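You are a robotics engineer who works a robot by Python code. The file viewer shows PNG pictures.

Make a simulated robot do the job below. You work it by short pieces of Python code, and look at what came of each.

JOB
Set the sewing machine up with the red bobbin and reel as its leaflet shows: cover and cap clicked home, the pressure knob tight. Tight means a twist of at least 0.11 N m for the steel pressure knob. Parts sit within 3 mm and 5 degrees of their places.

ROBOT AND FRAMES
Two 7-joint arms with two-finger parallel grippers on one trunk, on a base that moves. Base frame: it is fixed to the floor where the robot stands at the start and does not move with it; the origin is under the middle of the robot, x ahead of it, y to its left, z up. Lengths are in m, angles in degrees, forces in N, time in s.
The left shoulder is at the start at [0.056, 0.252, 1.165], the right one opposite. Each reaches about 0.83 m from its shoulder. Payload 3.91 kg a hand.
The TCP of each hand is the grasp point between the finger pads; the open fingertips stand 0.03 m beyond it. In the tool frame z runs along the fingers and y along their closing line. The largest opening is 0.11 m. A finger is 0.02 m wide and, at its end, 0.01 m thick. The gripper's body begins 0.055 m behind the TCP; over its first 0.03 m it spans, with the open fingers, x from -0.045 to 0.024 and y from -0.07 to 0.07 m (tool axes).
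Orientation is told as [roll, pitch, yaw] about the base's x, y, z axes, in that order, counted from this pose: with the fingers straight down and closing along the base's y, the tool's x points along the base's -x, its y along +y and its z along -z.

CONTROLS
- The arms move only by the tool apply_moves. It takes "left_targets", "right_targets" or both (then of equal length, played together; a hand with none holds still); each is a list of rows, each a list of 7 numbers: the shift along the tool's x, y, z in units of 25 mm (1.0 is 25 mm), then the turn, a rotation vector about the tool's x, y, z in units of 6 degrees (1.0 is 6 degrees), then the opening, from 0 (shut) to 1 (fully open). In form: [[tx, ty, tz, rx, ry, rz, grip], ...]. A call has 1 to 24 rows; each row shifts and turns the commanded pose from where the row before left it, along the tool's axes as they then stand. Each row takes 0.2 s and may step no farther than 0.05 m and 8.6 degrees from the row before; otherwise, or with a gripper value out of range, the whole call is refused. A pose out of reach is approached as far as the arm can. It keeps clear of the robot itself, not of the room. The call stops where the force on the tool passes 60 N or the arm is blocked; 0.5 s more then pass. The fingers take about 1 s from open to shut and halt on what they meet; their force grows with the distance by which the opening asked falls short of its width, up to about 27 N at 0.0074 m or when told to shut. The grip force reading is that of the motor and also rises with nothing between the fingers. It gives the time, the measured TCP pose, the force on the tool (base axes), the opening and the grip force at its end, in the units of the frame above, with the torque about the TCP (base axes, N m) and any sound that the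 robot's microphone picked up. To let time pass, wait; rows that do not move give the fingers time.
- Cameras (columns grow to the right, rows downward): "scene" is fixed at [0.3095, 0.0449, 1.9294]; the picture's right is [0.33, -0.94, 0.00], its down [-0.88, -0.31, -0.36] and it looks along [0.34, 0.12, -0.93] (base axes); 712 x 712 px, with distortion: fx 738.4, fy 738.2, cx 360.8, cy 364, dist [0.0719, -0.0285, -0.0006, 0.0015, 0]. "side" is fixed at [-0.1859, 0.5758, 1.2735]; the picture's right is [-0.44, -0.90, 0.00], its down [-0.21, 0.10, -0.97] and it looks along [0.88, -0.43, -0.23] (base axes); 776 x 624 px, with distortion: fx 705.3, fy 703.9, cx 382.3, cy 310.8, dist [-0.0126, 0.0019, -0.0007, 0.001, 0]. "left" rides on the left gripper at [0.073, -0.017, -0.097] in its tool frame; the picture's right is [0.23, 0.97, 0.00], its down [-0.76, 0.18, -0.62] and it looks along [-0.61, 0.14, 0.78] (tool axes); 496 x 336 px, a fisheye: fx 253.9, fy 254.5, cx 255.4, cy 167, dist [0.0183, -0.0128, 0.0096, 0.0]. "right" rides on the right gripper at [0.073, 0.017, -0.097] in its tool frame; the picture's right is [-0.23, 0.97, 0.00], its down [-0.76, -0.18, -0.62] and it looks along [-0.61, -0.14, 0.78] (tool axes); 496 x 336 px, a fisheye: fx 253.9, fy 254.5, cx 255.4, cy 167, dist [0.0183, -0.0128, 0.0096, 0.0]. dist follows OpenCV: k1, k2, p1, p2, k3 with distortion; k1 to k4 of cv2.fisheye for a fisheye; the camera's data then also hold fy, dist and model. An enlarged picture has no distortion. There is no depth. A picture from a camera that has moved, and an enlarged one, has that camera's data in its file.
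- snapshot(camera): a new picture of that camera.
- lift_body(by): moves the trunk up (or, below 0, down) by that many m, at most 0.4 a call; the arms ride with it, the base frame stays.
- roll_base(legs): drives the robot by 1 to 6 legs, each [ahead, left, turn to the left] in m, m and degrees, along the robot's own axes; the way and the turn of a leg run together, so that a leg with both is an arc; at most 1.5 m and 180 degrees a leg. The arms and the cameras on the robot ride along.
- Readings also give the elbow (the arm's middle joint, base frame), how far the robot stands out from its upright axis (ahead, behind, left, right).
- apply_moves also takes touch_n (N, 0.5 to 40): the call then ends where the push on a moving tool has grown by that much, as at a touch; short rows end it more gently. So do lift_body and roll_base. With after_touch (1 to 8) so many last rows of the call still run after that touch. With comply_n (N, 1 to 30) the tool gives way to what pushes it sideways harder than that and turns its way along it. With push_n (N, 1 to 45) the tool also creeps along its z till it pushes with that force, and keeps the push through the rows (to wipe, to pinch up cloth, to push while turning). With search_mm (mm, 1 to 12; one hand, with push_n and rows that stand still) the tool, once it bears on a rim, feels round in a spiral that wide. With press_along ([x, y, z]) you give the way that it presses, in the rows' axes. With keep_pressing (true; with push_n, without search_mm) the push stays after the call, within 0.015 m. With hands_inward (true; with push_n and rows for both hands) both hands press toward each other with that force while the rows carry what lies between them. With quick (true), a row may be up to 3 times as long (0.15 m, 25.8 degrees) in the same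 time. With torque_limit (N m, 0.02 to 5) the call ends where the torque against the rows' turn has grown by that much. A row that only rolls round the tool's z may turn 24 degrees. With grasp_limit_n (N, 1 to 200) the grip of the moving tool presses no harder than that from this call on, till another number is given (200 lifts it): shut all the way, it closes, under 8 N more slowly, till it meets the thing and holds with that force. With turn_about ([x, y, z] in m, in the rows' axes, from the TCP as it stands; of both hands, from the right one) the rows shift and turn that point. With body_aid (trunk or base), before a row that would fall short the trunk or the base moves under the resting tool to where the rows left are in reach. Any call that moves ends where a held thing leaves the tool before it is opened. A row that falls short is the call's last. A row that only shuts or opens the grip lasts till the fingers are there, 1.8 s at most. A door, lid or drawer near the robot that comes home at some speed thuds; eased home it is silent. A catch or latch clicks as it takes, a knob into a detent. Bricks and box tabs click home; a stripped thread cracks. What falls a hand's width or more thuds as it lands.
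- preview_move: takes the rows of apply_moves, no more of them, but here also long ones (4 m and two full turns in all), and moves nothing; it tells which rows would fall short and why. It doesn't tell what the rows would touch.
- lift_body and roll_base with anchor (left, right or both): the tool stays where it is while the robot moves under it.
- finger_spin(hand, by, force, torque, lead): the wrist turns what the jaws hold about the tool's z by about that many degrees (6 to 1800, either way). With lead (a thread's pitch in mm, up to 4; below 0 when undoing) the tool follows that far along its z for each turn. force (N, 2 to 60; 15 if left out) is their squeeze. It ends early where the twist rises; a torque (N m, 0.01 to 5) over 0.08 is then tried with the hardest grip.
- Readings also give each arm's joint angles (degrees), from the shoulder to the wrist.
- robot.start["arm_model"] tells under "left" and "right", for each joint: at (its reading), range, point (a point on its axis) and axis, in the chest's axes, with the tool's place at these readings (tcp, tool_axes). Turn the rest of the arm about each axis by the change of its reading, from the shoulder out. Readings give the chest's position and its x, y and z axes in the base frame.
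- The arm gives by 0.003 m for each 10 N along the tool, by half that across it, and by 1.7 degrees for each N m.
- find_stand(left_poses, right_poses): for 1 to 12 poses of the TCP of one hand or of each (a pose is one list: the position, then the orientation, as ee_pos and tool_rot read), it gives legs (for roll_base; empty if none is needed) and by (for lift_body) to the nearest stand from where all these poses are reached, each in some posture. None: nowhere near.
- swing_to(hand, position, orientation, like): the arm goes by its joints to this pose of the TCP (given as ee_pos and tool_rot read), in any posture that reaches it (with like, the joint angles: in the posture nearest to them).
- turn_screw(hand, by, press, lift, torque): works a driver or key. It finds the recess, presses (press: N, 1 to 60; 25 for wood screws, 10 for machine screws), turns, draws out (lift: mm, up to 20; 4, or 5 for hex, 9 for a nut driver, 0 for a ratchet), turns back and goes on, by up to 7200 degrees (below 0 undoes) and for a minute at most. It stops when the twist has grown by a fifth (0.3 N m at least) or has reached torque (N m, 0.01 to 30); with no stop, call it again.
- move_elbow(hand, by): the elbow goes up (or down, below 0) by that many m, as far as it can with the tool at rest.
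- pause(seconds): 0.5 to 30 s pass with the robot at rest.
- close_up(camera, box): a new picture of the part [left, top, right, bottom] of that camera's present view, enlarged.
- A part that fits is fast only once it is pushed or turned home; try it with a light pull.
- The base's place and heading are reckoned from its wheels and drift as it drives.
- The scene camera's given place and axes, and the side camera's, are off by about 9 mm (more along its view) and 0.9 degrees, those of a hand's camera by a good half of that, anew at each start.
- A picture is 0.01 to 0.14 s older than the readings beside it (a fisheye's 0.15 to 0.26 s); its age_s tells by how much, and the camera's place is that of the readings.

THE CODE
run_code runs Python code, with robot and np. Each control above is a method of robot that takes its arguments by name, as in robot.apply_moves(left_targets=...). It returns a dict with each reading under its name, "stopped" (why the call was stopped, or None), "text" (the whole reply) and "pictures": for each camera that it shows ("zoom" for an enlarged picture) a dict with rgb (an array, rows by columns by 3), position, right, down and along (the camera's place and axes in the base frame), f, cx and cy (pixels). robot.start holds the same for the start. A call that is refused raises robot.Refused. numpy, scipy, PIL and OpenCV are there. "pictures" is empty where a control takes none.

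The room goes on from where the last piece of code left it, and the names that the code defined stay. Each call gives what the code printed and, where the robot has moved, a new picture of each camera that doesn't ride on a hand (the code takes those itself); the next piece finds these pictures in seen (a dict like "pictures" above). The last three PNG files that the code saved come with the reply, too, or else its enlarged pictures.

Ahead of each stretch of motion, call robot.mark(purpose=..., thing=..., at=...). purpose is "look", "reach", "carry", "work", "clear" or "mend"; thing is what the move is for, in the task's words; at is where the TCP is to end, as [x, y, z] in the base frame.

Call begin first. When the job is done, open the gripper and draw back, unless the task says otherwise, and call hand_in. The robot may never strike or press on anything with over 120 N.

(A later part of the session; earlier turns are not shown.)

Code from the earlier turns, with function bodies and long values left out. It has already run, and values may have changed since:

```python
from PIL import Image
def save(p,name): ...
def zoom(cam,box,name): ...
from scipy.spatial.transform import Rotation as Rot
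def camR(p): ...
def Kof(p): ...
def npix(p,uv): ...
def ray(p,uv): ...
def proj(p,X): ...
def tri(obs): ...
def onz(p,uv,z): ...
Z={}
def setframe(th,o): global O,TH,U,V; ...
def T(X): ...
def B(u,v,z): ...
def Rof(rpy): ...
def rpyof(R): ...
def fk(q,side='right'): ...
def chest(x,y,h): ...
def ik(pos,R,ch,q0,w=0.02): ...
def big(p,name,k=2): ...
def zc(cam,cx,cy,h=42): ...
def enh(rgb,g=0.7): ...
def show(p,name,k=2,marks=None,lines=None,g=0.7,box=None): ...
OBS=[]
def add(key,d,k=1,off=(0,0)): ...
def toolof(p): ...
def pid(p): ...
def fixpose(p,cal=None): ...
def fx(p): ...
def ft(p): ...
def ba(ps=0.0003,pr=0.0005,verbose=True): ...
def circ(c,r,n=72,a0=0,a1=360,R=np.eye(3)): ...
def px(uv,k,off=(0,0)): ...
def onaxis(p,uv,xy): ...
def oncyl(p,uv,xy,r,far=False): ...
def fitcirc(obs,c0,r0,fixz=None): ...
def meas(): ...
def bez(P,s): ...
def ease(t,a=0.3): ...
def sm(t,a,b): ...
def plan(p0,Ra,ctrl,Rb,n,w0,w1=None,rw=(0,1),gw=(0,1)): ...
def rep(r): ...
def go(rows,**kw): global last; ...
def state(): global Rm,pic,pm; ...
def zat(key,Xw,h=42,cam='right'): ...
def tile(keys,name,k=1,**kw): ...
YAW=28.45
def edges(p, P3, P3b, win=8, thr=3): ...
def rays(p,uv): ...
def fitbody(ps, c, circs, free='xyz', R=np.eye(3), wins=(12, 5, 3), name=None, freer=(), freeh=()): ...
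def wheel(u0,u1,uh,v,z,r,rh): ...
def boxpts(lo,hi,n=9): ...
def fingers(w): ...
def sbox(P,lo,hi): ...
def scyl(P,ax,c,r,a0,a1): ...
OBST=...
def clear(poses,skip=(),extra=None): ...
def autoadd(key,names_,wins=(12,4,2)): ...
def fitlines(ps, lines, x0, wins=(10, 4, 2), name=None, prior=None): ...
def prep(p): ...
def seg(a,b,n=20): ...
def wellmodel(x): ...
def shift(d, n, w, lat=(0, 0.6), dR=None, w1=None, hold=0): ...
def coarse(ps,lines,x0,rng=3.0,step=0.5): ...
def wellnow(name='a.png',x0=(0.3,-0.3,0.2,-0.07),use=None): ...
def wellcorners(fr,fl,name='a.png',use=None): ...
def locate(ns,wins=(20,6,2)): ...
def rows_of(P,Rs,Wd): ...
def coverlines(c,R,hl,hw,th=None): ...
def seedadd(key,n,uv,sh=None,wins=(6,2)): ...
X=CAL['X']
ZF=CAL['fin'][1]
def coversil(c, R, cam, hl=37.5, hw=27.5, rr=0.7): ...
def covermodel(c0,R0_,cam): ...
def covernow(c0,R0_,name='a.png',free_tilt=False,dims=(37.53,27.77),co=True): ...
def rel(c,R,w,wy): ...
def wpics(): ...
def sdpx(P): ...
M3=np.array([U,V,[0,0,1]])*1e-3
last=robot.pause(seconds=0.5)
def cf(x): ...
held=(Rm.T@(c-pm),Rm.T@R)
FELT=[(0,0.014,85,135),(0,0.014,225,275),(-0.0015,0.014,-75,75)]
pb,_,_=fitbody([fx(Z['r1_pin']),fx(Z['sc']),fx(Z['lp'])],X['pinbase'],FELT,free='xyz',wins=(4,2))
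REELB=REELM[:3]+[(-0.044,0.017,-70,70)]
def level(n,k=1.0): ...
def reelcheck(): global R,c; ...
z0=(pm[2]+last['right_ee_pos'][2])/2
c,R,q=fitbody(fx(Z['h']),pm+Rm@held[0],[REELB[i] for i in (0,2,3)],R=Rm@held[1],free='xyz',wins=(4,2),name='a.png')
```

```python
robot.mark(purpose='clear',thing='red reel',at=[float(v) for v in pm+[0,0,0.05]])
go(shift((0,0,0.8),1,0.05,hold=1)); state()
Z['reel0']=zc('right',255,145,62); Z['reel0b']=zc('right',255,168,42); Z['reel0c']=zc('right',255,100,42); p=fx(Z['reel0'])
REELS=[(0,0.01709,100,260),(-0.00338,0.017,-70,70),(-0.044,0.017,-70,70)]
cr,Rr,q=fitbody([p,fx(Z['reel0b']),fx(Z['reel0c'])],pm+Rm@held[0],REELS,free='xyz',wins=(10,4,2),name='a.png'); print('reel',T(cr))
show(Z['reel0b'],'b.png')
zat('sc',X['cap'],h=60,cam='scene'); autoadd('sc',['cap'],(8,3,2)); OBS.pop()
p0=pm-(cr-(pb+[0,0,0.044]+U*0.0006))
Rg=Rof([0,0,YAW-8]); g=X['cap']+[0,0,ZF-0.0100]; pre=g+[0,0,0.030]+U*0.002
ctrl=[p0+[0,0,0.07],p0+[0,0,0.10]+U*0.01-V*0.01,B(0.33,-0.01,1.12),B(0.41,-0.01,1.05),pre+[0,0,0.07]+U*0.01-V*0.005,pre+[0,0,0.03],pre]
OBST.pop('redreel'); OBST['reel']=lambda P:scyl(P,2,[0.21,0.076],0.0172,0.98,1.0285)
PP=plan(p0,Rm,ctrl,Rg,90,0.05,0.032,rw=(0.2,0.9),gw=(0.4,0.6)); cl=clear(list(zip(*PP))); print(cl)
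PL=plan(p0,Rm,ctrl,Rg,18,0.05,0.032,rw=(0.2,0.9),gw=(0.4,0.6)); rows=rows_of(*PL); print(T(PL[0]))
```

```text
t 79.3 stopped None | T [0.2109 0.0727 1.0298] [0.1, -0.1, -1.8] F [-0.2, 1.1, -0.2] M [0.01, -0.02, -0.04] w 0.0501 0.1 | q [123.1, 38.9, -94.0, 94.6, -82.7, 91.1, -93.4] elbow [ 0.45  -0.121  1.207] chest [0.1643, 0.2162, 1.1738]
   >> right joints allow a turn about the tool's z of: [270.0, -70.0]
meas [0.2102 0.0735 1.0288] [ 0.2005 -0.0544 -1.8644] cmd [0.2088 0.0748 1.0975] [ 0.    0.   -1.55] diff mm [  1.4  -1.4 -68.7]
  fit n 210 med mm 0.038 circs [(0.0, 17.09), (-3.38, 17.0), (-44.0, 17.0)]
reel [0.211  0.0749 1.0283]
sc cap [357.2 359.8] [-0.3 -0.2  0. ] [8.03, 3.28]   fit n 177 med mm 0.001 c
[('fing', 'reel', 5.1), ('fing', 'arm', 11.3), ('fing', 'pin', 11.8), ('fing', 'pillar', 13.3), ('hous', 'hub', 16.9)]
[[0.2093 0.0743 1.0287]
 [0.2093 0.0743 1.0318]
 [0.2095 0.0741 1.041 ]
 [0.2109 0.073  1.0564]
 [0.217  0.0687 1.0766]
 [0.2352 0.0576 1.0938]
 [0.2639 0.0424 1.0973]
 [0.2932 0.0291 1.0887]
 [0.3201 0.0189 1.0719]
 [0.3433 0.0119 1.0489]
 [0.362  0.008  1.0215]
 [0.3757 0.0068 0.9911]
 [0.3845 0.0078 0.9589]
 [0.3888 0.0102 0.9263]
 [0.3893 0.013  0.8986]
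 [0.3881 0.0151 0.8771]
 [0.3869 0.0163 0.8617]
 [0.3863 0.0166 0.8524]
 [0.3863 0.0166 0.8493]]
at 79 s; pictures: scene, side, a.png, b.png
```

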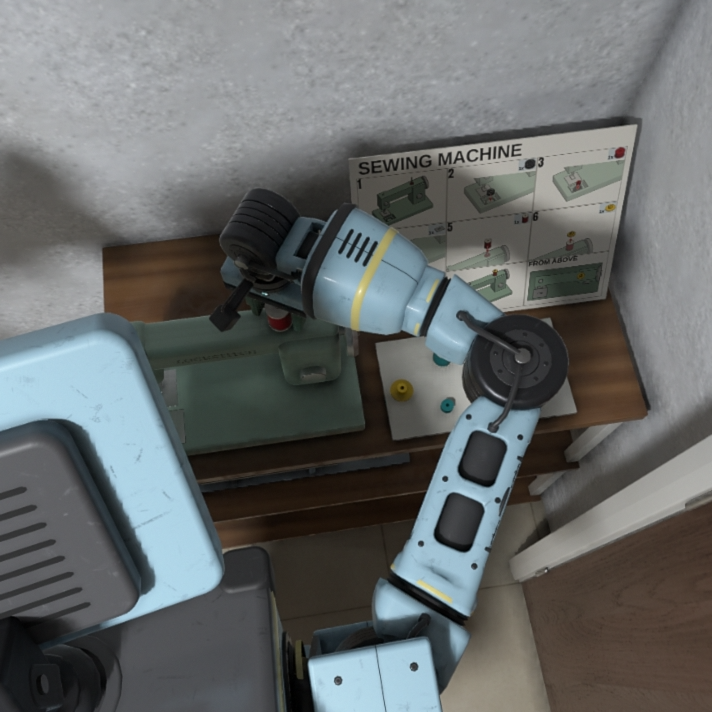

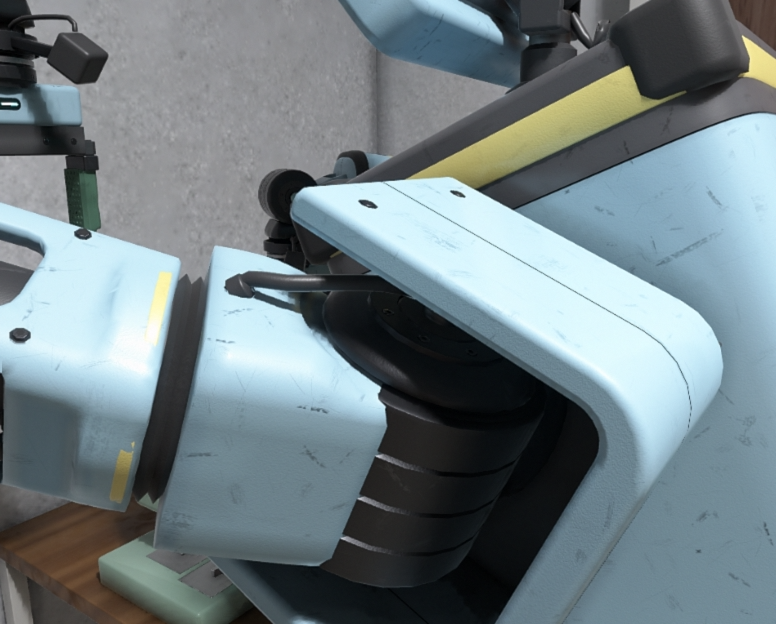

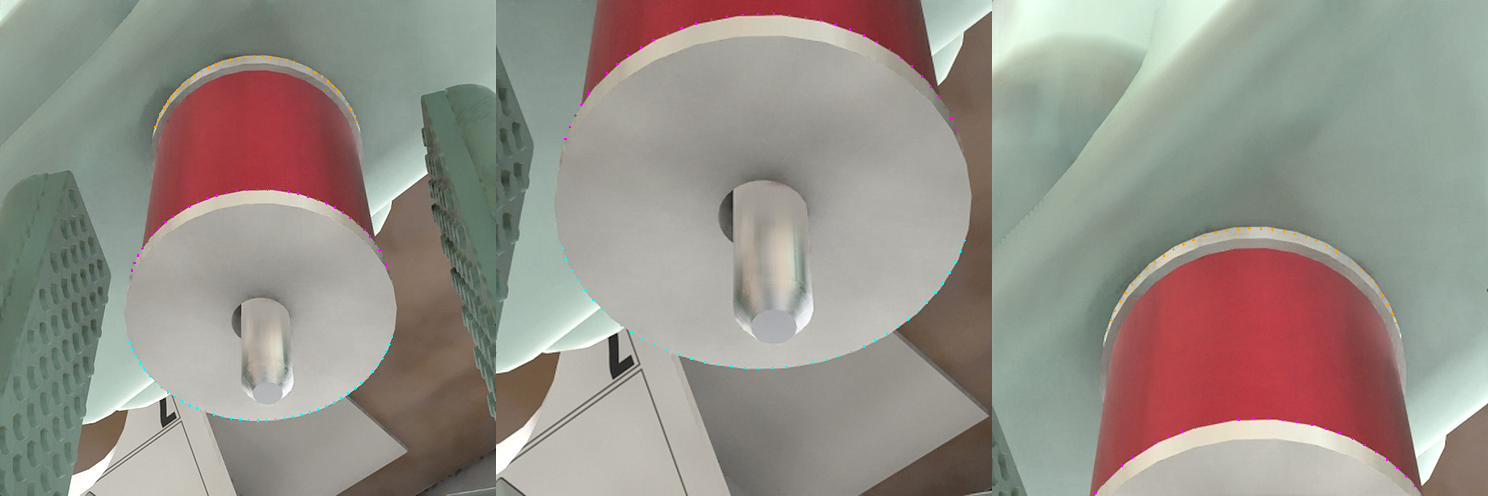

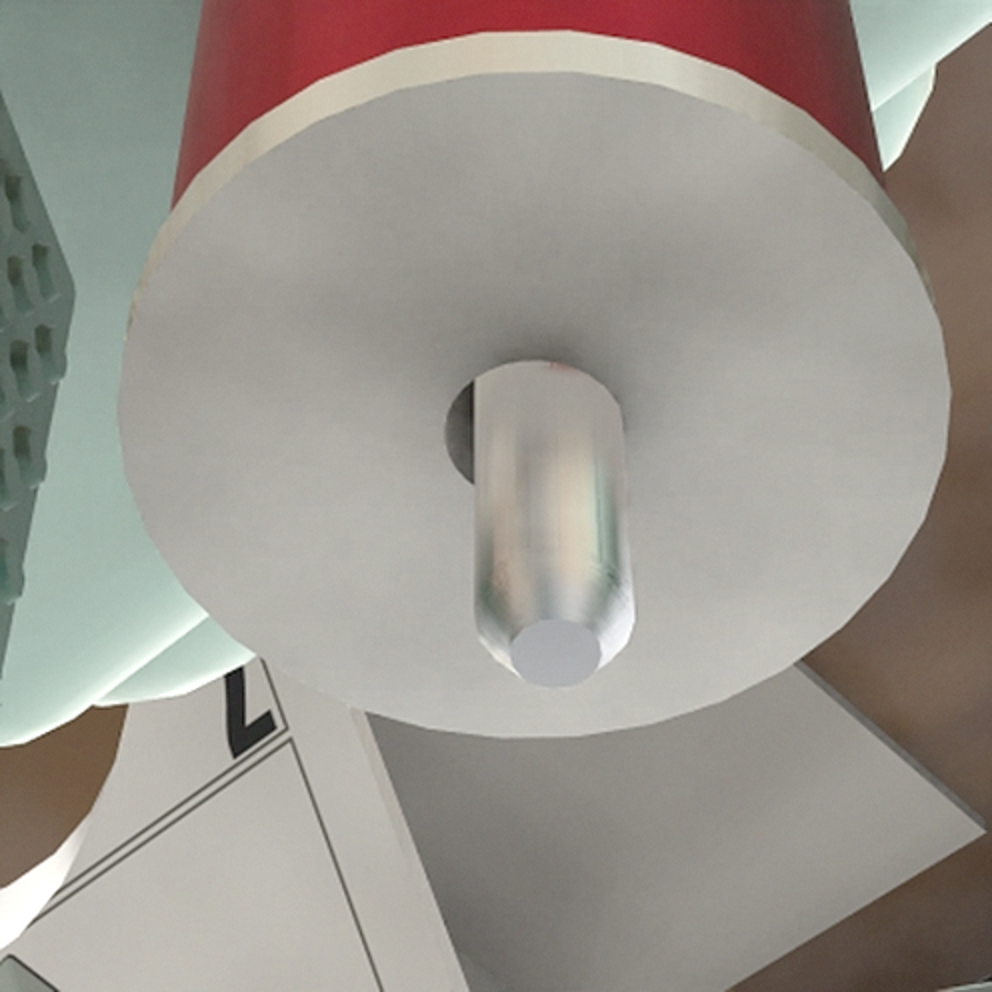

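```python
p=fx(Z['reel0b']); tw=(p['position']-cr)*[1,1,0]; tw/=np.linalg.norm(tw); PINOFF=p['right']*0.00052+tw*0.0004; print(PINOFF@np.array([U,V]).T, onaxis(p,px((555,653),2),cr+PINOFF),cr[2])
p0=pm-(cr+PINOFF-(pb+[0,0,0.044]))
ctrl=[p0+[0,0,0.06],p0+[0,0,0.09],p0+[0,0,0.10]+U*0.02-V*0.02,B(0.35,-0.01,1.12),B(0.42,-0.01,1.05),pre+[0,0,0.07]+U*0.01-V*0.005,pre+[0,0,0.03],pre]
PP=plan(p0,Rm,ctrl,Rg,90,0.05,0.032,rw=(0.25,0.9),gw=(0.4,0.6)); cl=clear(list(zip(*PP))); print(cl)
PL=plan(p0,Rm,ctrl,Rg,18,0.05,0.032,rw=(0.25,0.9),gw=(0.4,0.6)); rows=rows_of(*PL)
if cl[0][2]>5:
    robot.mark(purpose='reach',thing='cap',at=[float(v) for v in g])
    go(rows+[[0]*6+[rows[-1][6]]]*2); CMD=(PL[0][-1],PL[1][-1]); state()
    show(pic,'a.png',marks=proj(fx(pic),[X[k] for k in ['tealreel','cap','tealbob','knob']])); zat('h',X['cap']-[0,0,0.005]); show(Z['h'],'b.png',lines=[proj(fx(Z['h']),circ(X['cap'],0.008))])
```

```text
[-0.0006  0.0001] (np.float64(1.0424828148453211), np.float64(0.0001185555333049954)) 1.0283178368489427
[('fing', 'reel', 7.0), ('fing', 'arm', 11.3), ('fing', 'pillar', 13.3), ('hous', 'hub', 16.9), ('fing', 'pin', 18.1)]
t 83.5 stopped None | T [0.3852 0.0184 0.8509] [0.2, 0.0, 20.6] F [0.1, 0.3, -0.1] M [-0.01, 0.03, 0.0] w 0.0312 0.0 | q [107.5, 63.8, -103.7, 101.7, -96.8, 71.5, -132.1] elbow [ 0.552 -0.221  1.142] chest [0.1642, 0.2161, 1.1741]
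   >> right joints allow a turn about the tool's z of: [300.0, -40.0]
meas [0.3858 0.0169 0.8495] [ 0.1688 -0.0318 20.6594] cmd [0.3863 0.0166 0.8493] [ 0.    0.   20.45] diff mm [-0.5  0.3  0.2]
at 84 s; pictures: scene, side, a.png, b.png
```

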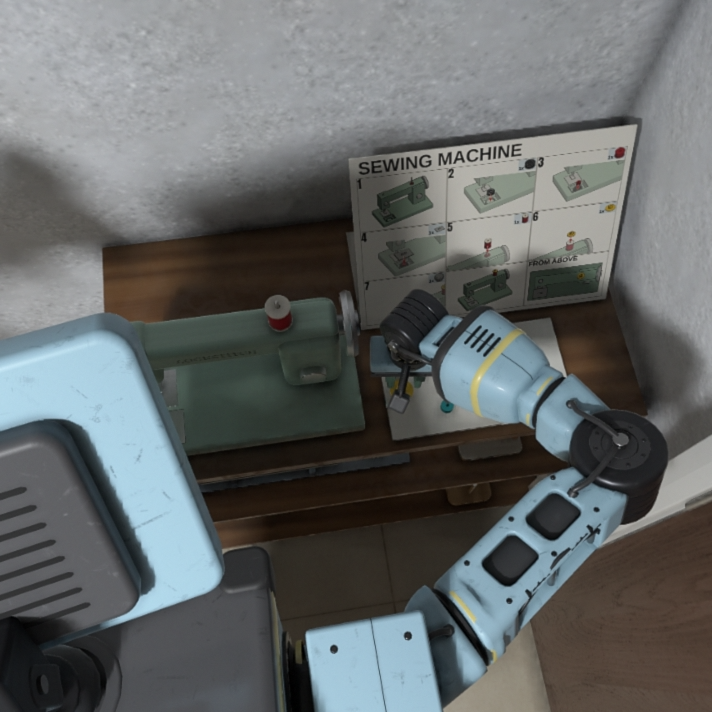

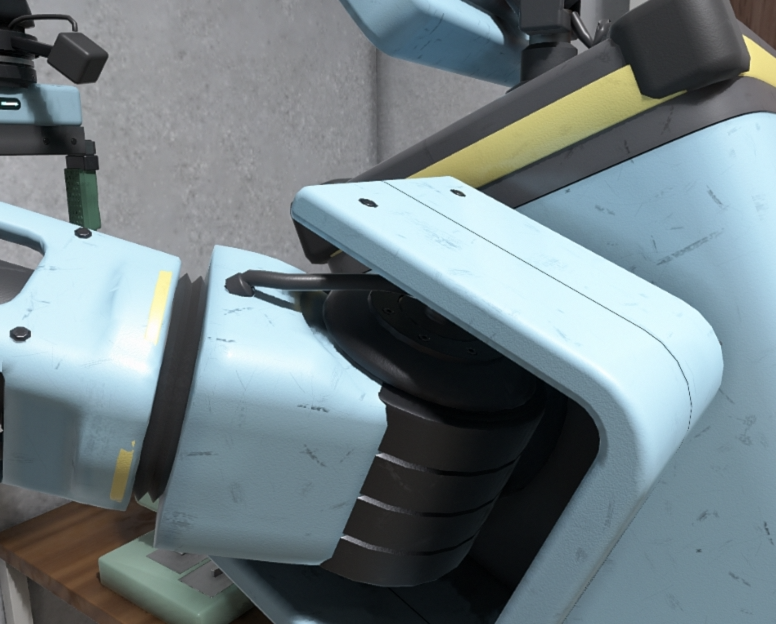

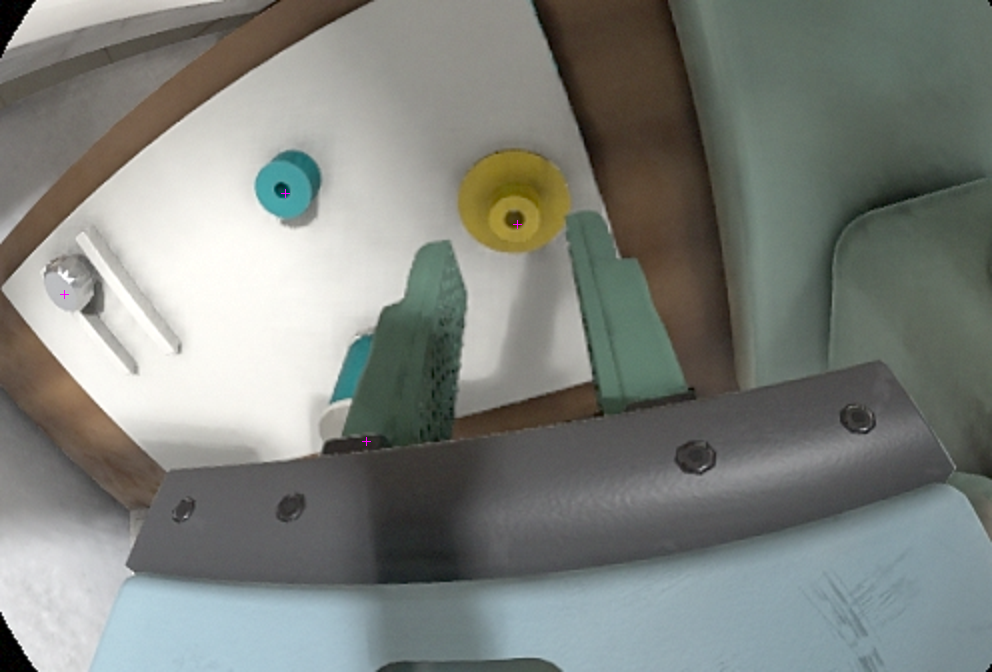

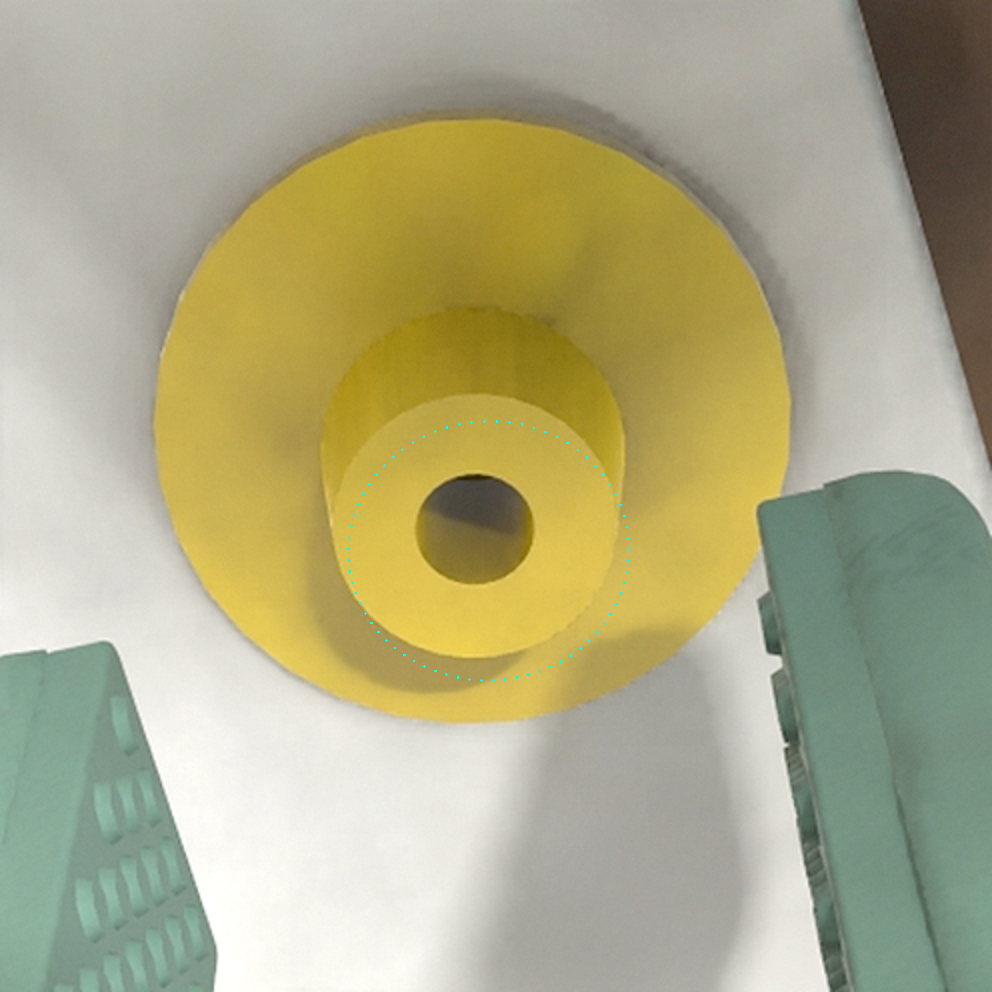

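```python
cw,_,CAPM=fitbody([fx(Z[k]) for k in ['r2_cap','r3_cap','r4_cap','v6_cap']],X['cap'],[(0,0.008,0,360),(0,0.00335,0,360),(-0.012,0.019,100,260),(-0.011,0.009,-80,80)],free='xyz',freer=(0,1,2,3),freeh=(2,3),wins=(6,3,2)); print(T(cw))
CAPM=[tuple(q) for q in CAPM]+[(CAPM[2][0],CAPM[2][1],-80,80)]
p=fx(Z['h']); c,R,q=fitbody(p,onz(p,(237.5,264.5),cw[2]),CAPM,free='xyz',wins=(6,3,2),name='a.png'); print(T(c))
g=c+[0,0,ZF-0.0100]; dd=(T(g)-T(pm))*1e3; print(dd)
if abs(dd[2]+30)<3 and np.abs(dd[:2]).max()<5:
    go(shift(dd,5,0.031,dR=Rg@Rm.T,hold=2)); state()
    Z['h']=zc('right',255,128,42); p=fx(Z['h']); c,R,q=fitbody(p,c,CAPM[:2],free='xy',wins=(25,10)); c,R,q=fitbody(p,c,CAPM,free='xyz',wins=(8,3,2),name='b.png'); print('in tool',Rm.T@(c-pm))
```

```text
fit n 980 med mm 0.026 circs [(0.0, np.float64(8.04)), (0.0, np.float64(3.36)), (np.float64(-12.09), np.float64(19.09)), (np.float64(-10.13), np.float64(9.0))]
[0.3843 0.0166 0.7989]
  fit n 287 med mm 0.026 circs [(0.0, np.float64(8.04)), (0.0, np.float64(3.36)), (np.float64(-12.09), np.float64(19.09)), (np.float64(-10.13), np.float64(9.0)), (np.float64(-12.09), np.float64(19.09))]
[0.3846 0.0149 0.7987]
[ -1.2375  -1.9882 -30.3367]
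t 85.0 stopped None | T [0.3849 0.0144 0.8211] [-0.1, 0.0, 20.3] F [0.4, 0.0, 1.7] M [-0.01, 0.0, -0.03] w 0.0311 0.0 | q [104.1, 62.5, -104.5, 100.1, -99.0, 68.3, -131.0] elbow [ 0.547 -0.217  1.127] chest [0.1641, 0.2161, 1.1742]
   >> right joints allow a turn about the tool's z of: [300.0, -40.0]
meas [0.3851 0.0149 0.8199] [-0.0143 -0.0578 20.3289] cmd [0.3863 0.0166 0.8493] [ 0.    0.   20.45] diff mm [ -1.2  -1.7 -29.4]
  fit n 180 med mm 0.023 circs [(0.0, np.float64(8.04)), (0.0, np.float64(3.36))]
  fit n 281 med mm 0.022 circs [(0.0, np.float64(8.04)), (0.0, np.float64(3.36)), (np.float64(-12.09), np.float64(19.09)), (np.float64(-10.13), np.float64(9.0)), (np.float64(-12.09), np.float64(19.09))]
in tool [-0.001   0.0011  0.0208]
at 85 s; pictures: scene, side, a.png, b.png
```

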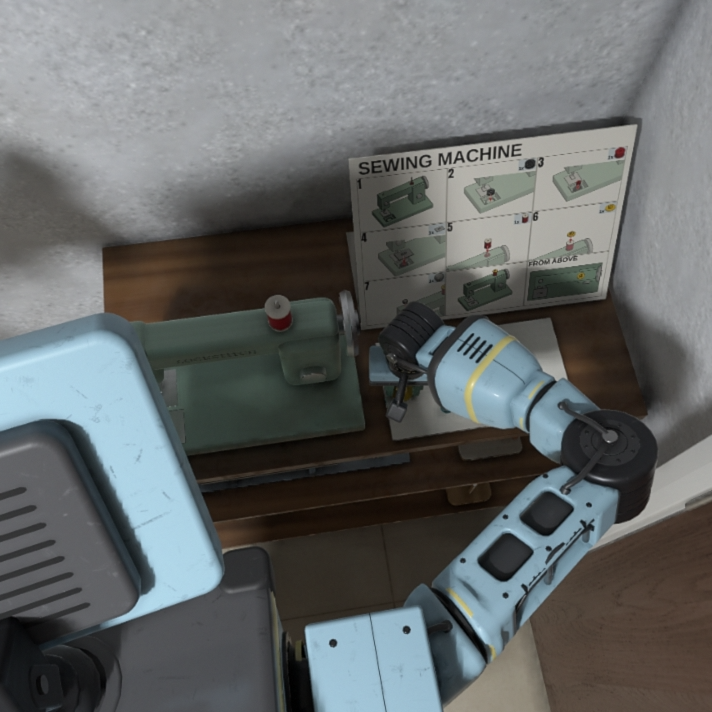

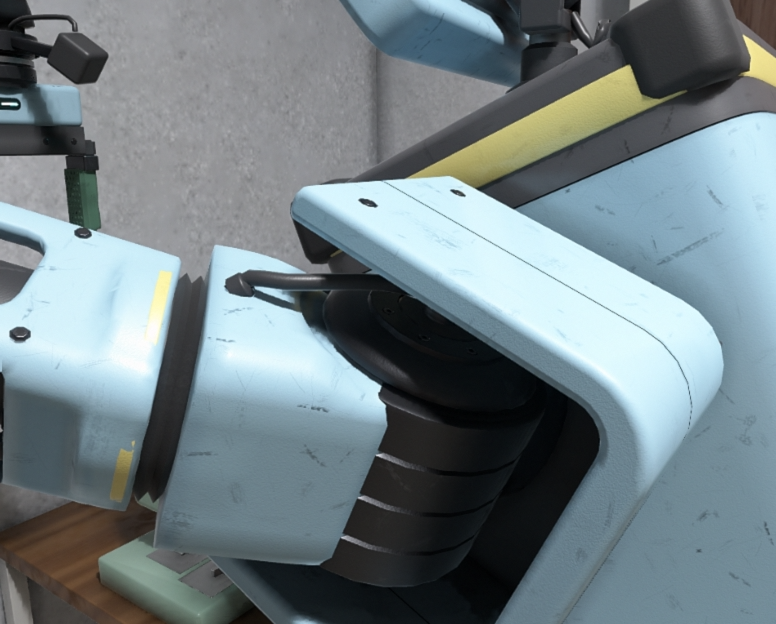

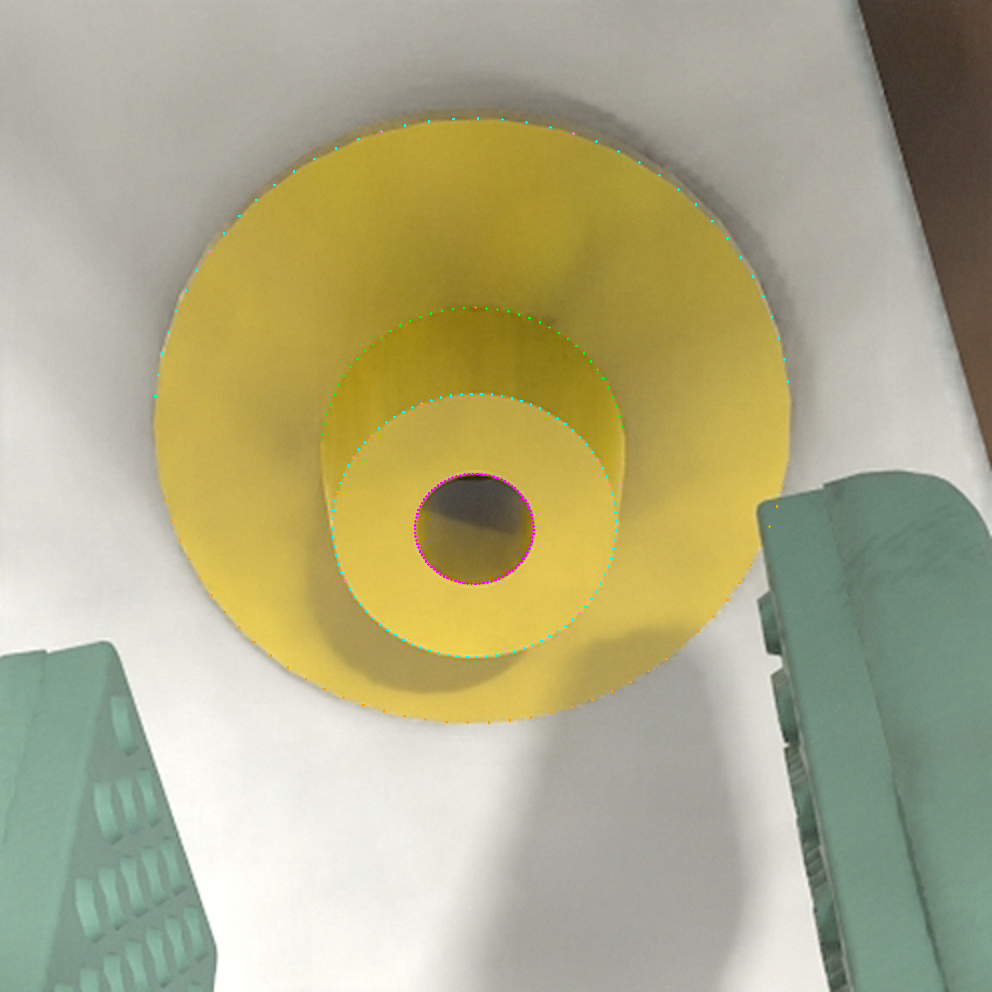

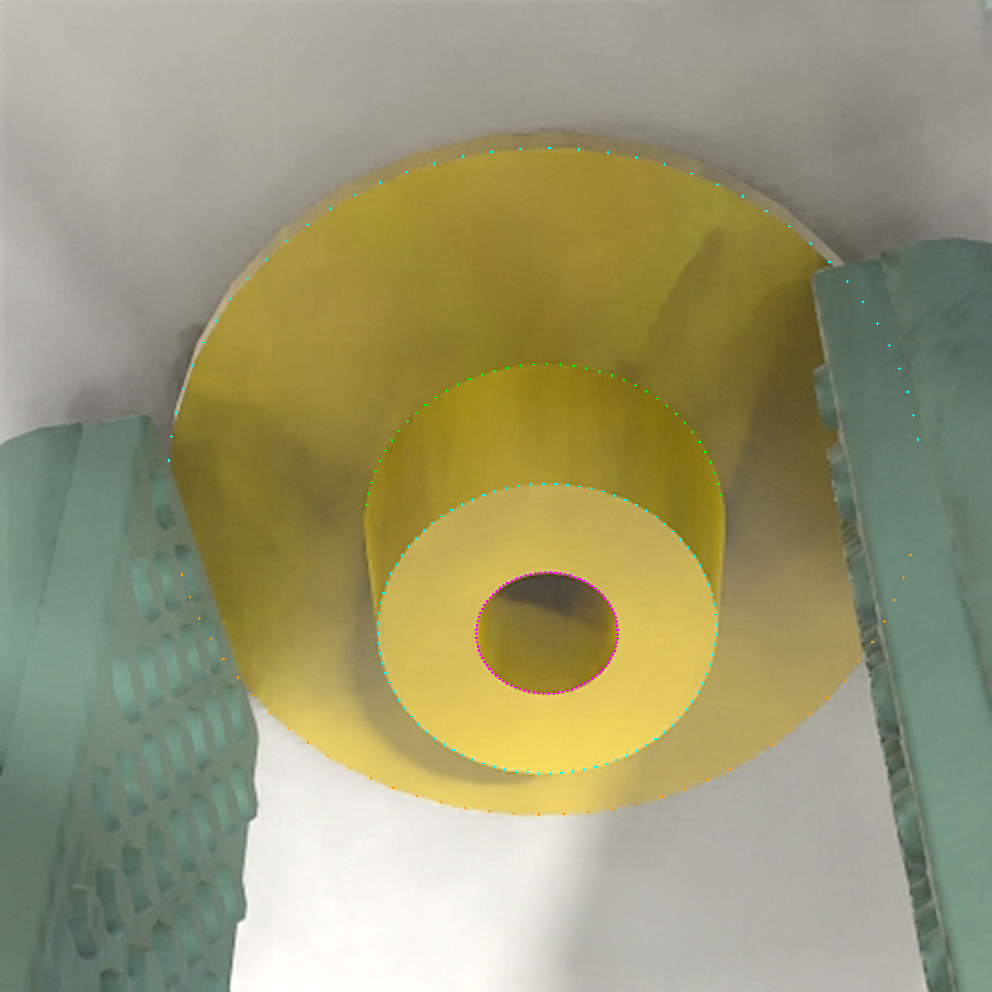

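```python
d_=Rm@[-0.0007,0.0008,0]
go(shift((d_@U*1e3,d_@V*1e3,0.9),1,0.027)+[[0]*7],grasp_limit_n=200); state()
CAPH=[(0,CAPM[0][1],-60,60),(0,CAPM[0][1],120,240),CAPM[1],(CAPM[2][0],CAPM[2][1],155,205),(CAPM[3][0],CAPM[3][1],-50,50),(CAPM[2][0],CAPM[2][1],-60,60)]
def capnow(name='a.png',c0=None,R0_=None,wins=(8,4,2)):
    Z['h']=zc('right',255,128,42); p=fx(Z['h']); c,R,q=fitbody(p,pm+Rm@held[0] if c0 is None else c0,CAPH,R=Rm@held[1] if R0_ is None else R0_,free='xyzab',wins=wins,name=name)
    print('in tool',Rm.T@(c-pm),'axis',np.degrees(R[:,2]@np.array([U,V]).T),T(c)); return c,R
c,R=capnow(c0=pm+Rm@[-0.0003,0,0.0212],R0_=np.eye(3),wins=(14,6,3,2)); held=(Rm.T@(c-pm),Rm.T@R)
Z['sc_reel']=zat('sc',X['pintop'],h=60,cam='scene'); Z['l_reel']=zat('lp',X['pintop'],cam='left')
Image.fromarray(np.hstack([np.array(show(Z['sc'],None,k=3,box=[230,280,500,550])),np.array(show(Z['lp'],None,k=3,box=[0,90,270,360]))])).save('c.png')
```

```text
t 85.7 stopped None | T [0.3847 0.0142 0.8215] [-0.1, 0.0, 20.3] F [-0.6, -0.1, 0.9] M [0.0, -0.04, 0.0] w 0.0155 27.5 | q [104.2, 62.6, -104.4, 100.2, -99.0, 68.4, -131.0] elbow [ 0.547 -0.217  1.127] chest [0.1641, 0.2161, 1.1741]
   >> right joints allow a turn about the tool's z of: [300.0, -40.0]
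meas [0.3851 0.0147 0.8203] [-0.0315 -0.0396 20.3282] cmd [0.3863 0.0166 0.8493] [ 0.    0.   20.45] diff mm [ -1.2  -1.9 -29.1]
  fit n 200 med mm 0.023 circs [(0.0, np.float64(8.04)), (0.0, np.float64(8.04)), (0.0, np.float64(3.36)), (np.float64(-12.09), np.float64(19.09)), (np.float64(-10.13), np.float64(9.0)), (np.float64(-12.09), np.float64(19.09))]
in tool [-0.0017 -0.      0.0211] axis [0.2513 0.5208] [0.3854 0.0163 0.7991]
at 86 s; pictures: scene, side, a.png, c.png
```

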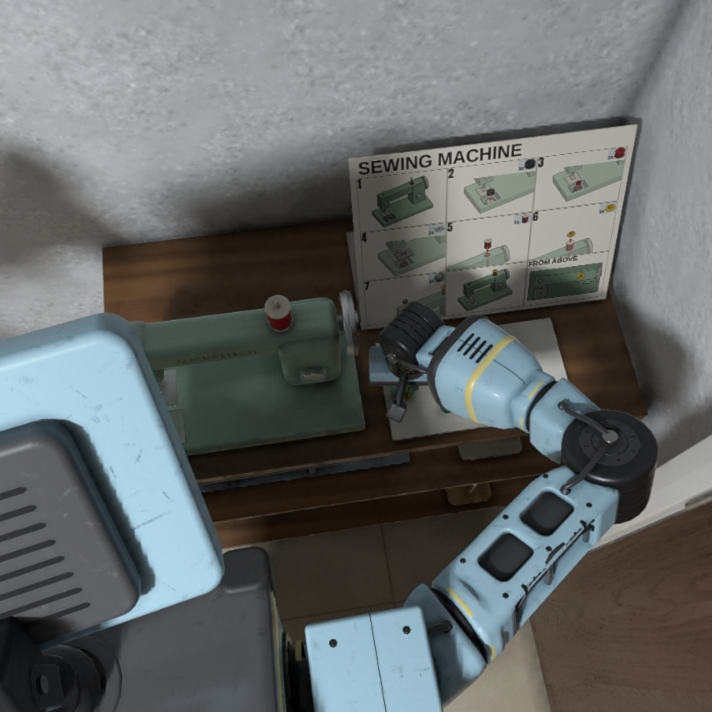

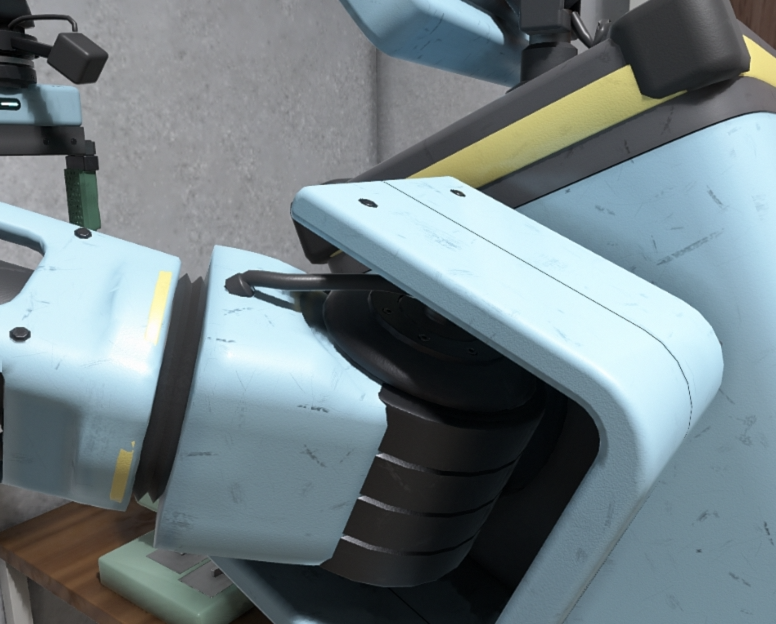

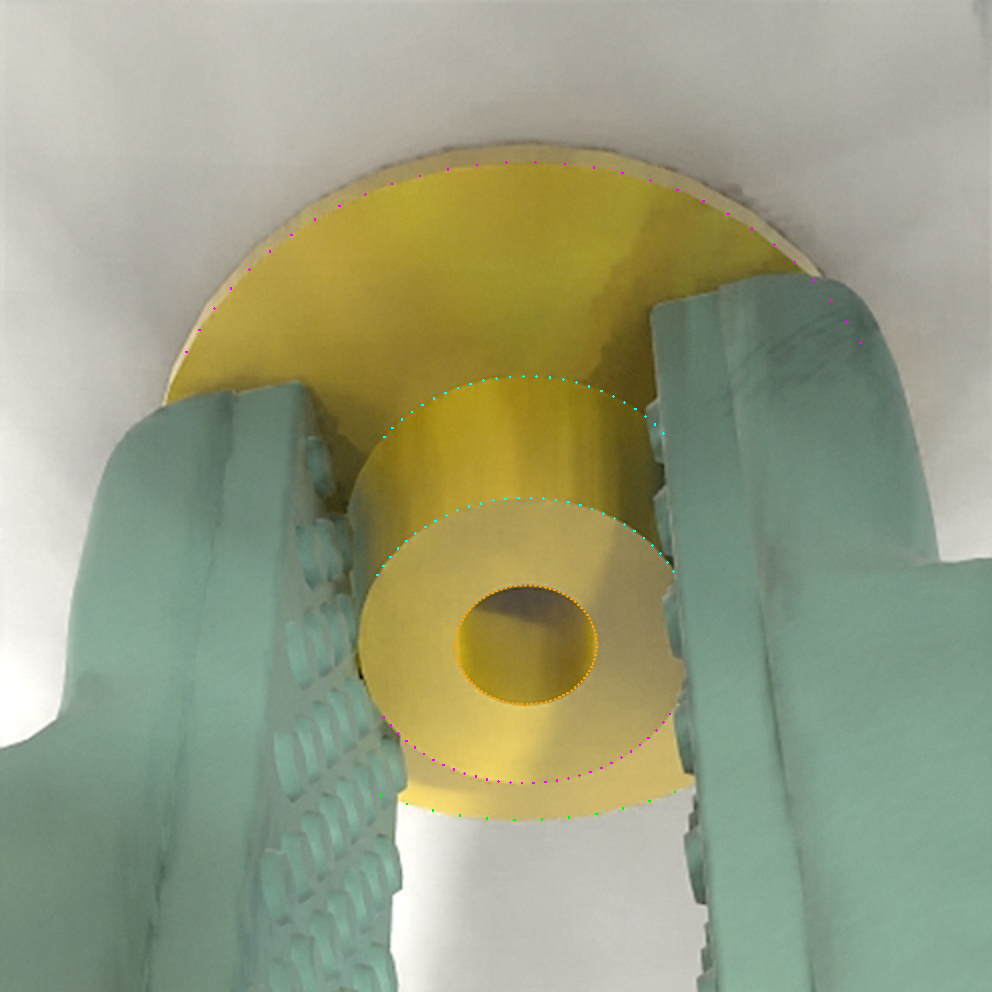

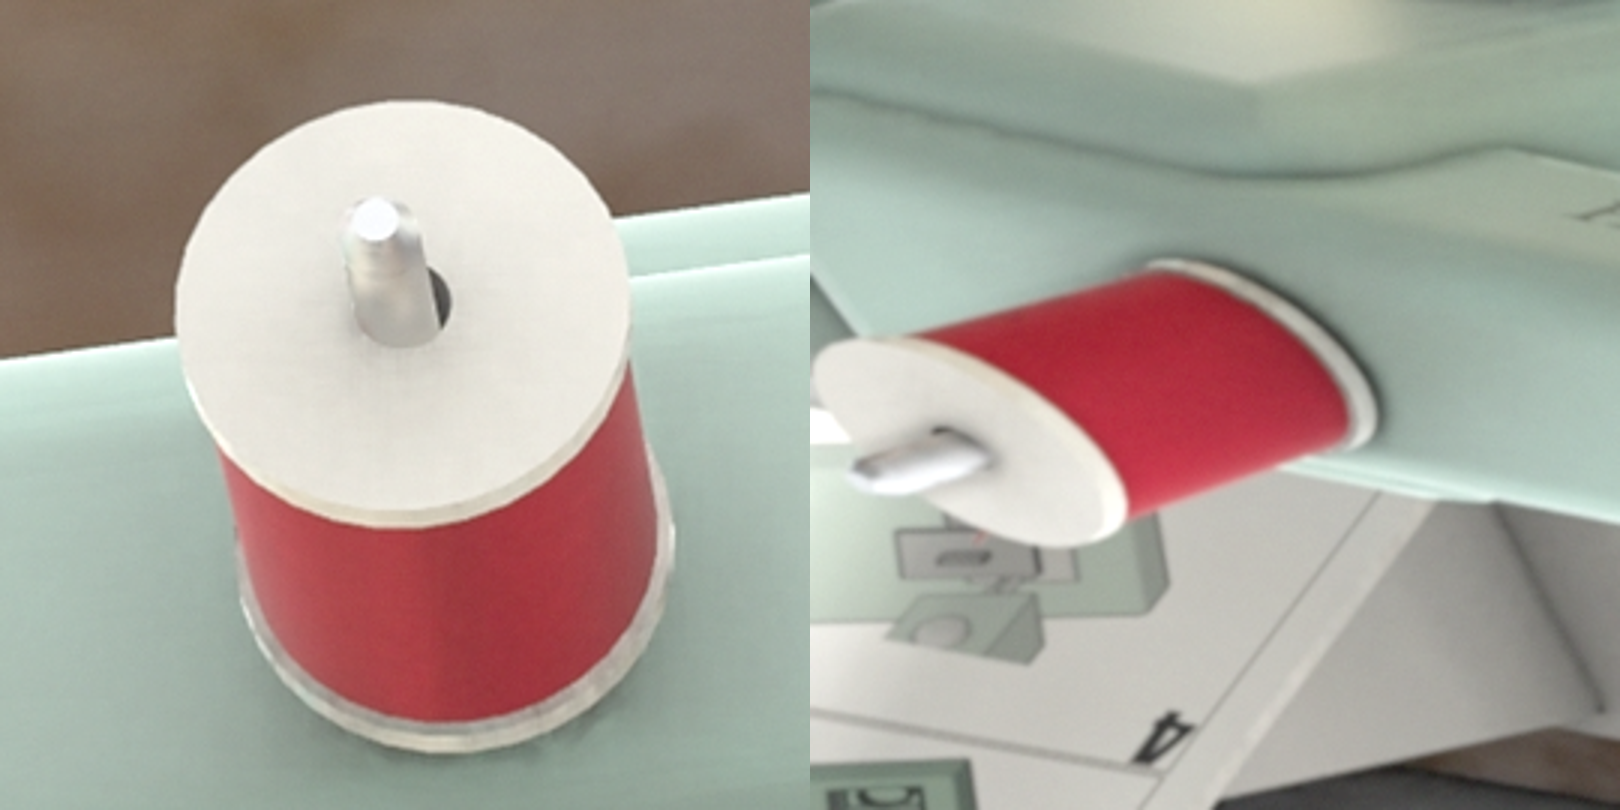

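```python
HELD=np.vstack([circ(held[0]+held[1][:,2]*-0.014,r_,24,R=held[1]) for r_ in (0.004,0.01,0.019)])
p0=pm-(c-cw); Rt=Rof([0,0,YAW-30]); PT=pb+[0,0,0.0582]; hov=PT+[0,0,0.014+0.007]-Rt@held[0]+U*0.0005
ctrl=[p0+[0,0,0.10]+U*0.01,B(0.42,0.0,1.06),B(0.34,0.04,1.14),hov+[0,0,0.04]+U*0.01,hov+[0,0,0.025],hov+[0,0,0.015],hov]
PP=plan(p0,Rm,ctrl,Rt,90,0.016,rw=(0.35,0.85)); cl=clear(list(zip(*PP)),extra=HELD); print(cl)
PL=plan(p0,Rm,ctrl,Rt,17,0,rw=(0.35,0.85)); rows=rows_of(*PL)
def capcheck():
    global c,R
    state(); c,R=capnow(name=None); zat('p1',pb+[0,0,0.02]); p=fx(Z['p1']); M=[(-0.00338,0.017,-55,55),(-0.044,0.017,-75,75),(-0.0415,0.01586,-75,75),(0,0.01709,-50,50)]
    c0=pb+[0,0,0.044]-PINOFF; v=p['position']-c0; a=np.degrees(np.arctan2(v[1],v[0]))
    x=coarse([prep(p)],lambda x:[circ(c0+[0,0,m[0]],m[1],40,a+m[2],a+m[3]) for m in M],np.zeros(3),rng=3,step=0.3)
    f1,_,_=fitbody(p,c0+x@M3,M,free='xyz',wins=(3,2),name='a.png'); pt=f1+PINOFF+[0,0,0.0142]; bot=c-R[:,2]*0.014
    print('reel',T(f1),'need',((T(pt)-T(bot))*1e3).round(2))
    zat('sc',X['pintop'],h=60,cam='scene'); zat('lp',X['pintop'],cam='left')
    c2,R2,q=fitbody([fx(Z['sc'])],c-(pt-PT),[(-0.014,0.01909,-60,45),(0,0.00336,0,360)],R=R,free='xy',wins=(4,2)); print('scene: need',((T(PT)-T(c2-R2[:,2]*0.014))*1e3).round(2))
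    Image.fromarray(np.hstack([np.array(show(Z['sc'],None,k=3,box=[230,240,500,550],lines=[proj(fx(Z['sc']),circ(c2-[0,0,0.014],0.01909))])),np.array(show(Z['lp'],None,k=3,box=[0,70,270,380]))])).save('c.png')
    return (T(pt)-T(bot))*1e3
if cl[0][2]>5:
    robot.mark(purpose='carry',thing='cap',at=[float(v) for v in PT-Rt@held[0]])
    go(rows+[[0]*7]*2); CMD=(PL[0][-1],PL[1][-1]); need=capcheck()
```

```text
[('held', 'pin', 6.4), ('fing', 'pin', 12.2), ('hous', 'hub', 17.6), ('hous', 'wheel', 18.7), ('wrist', 'wheel', 20.4)]
t 89.6 stopped None | T [0.2106 0.0751 1.0837] [0.2, -0.1, -1.5] F [-0.3, -0.1, 0.1] M [0.03, 0.01, 0.0] w 0.0155 27.3 | q [128.3, 37.7, -91.8, 91.8, -78.5, 96.4, -94.7] elbow [ 0.445 -0.12   1.232] chest [0.1643, 0.2166, 1.1734]
   >> right joints allow a turn about the tool's z of: [270.0, -70.0]
meas [0.2106 0.0743 1.084 ] [ 0.1735 -0.068  -1.3629] cmd [0.2091 0.0744 1.0845] [-0.    0.   -1.55] diff mm [ 1.4 -0.1 -0.5]
  fit n 205 med mm 0.007 circs [(0.0, np.float64(8.04)), (0.0, np.float64(8.04)), (0.0, np.float64(3.36)), (np.float64(-12.09), np.float64(19.09)), (np.float64(-10.13), np.float64(9.0)), (np.float64(-12.09), np.float64(19.09))]
in tool [-0.0017 -0.      0.0212] axis [0.3417 0.1466] [0.2114 0.0758 1.0629]
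  fit n 124 med mm 0.031 circs [(-3.38, 17.0), (-44.0, 17.0), (-41.5, 15.86), (0.0, 17.09)]
reel [0.2122 0.0739 1.0301] need [ 0.26 -1.74 -4.6 ]
  fit n 80 med mm 0.03 circs [(-14.0, 19.09), (0.0, 3.36)]
scene: need [ 0.95 -2.05 -4.6 ]
at 90 s; pictures: scene, side, a.png, c.png
```

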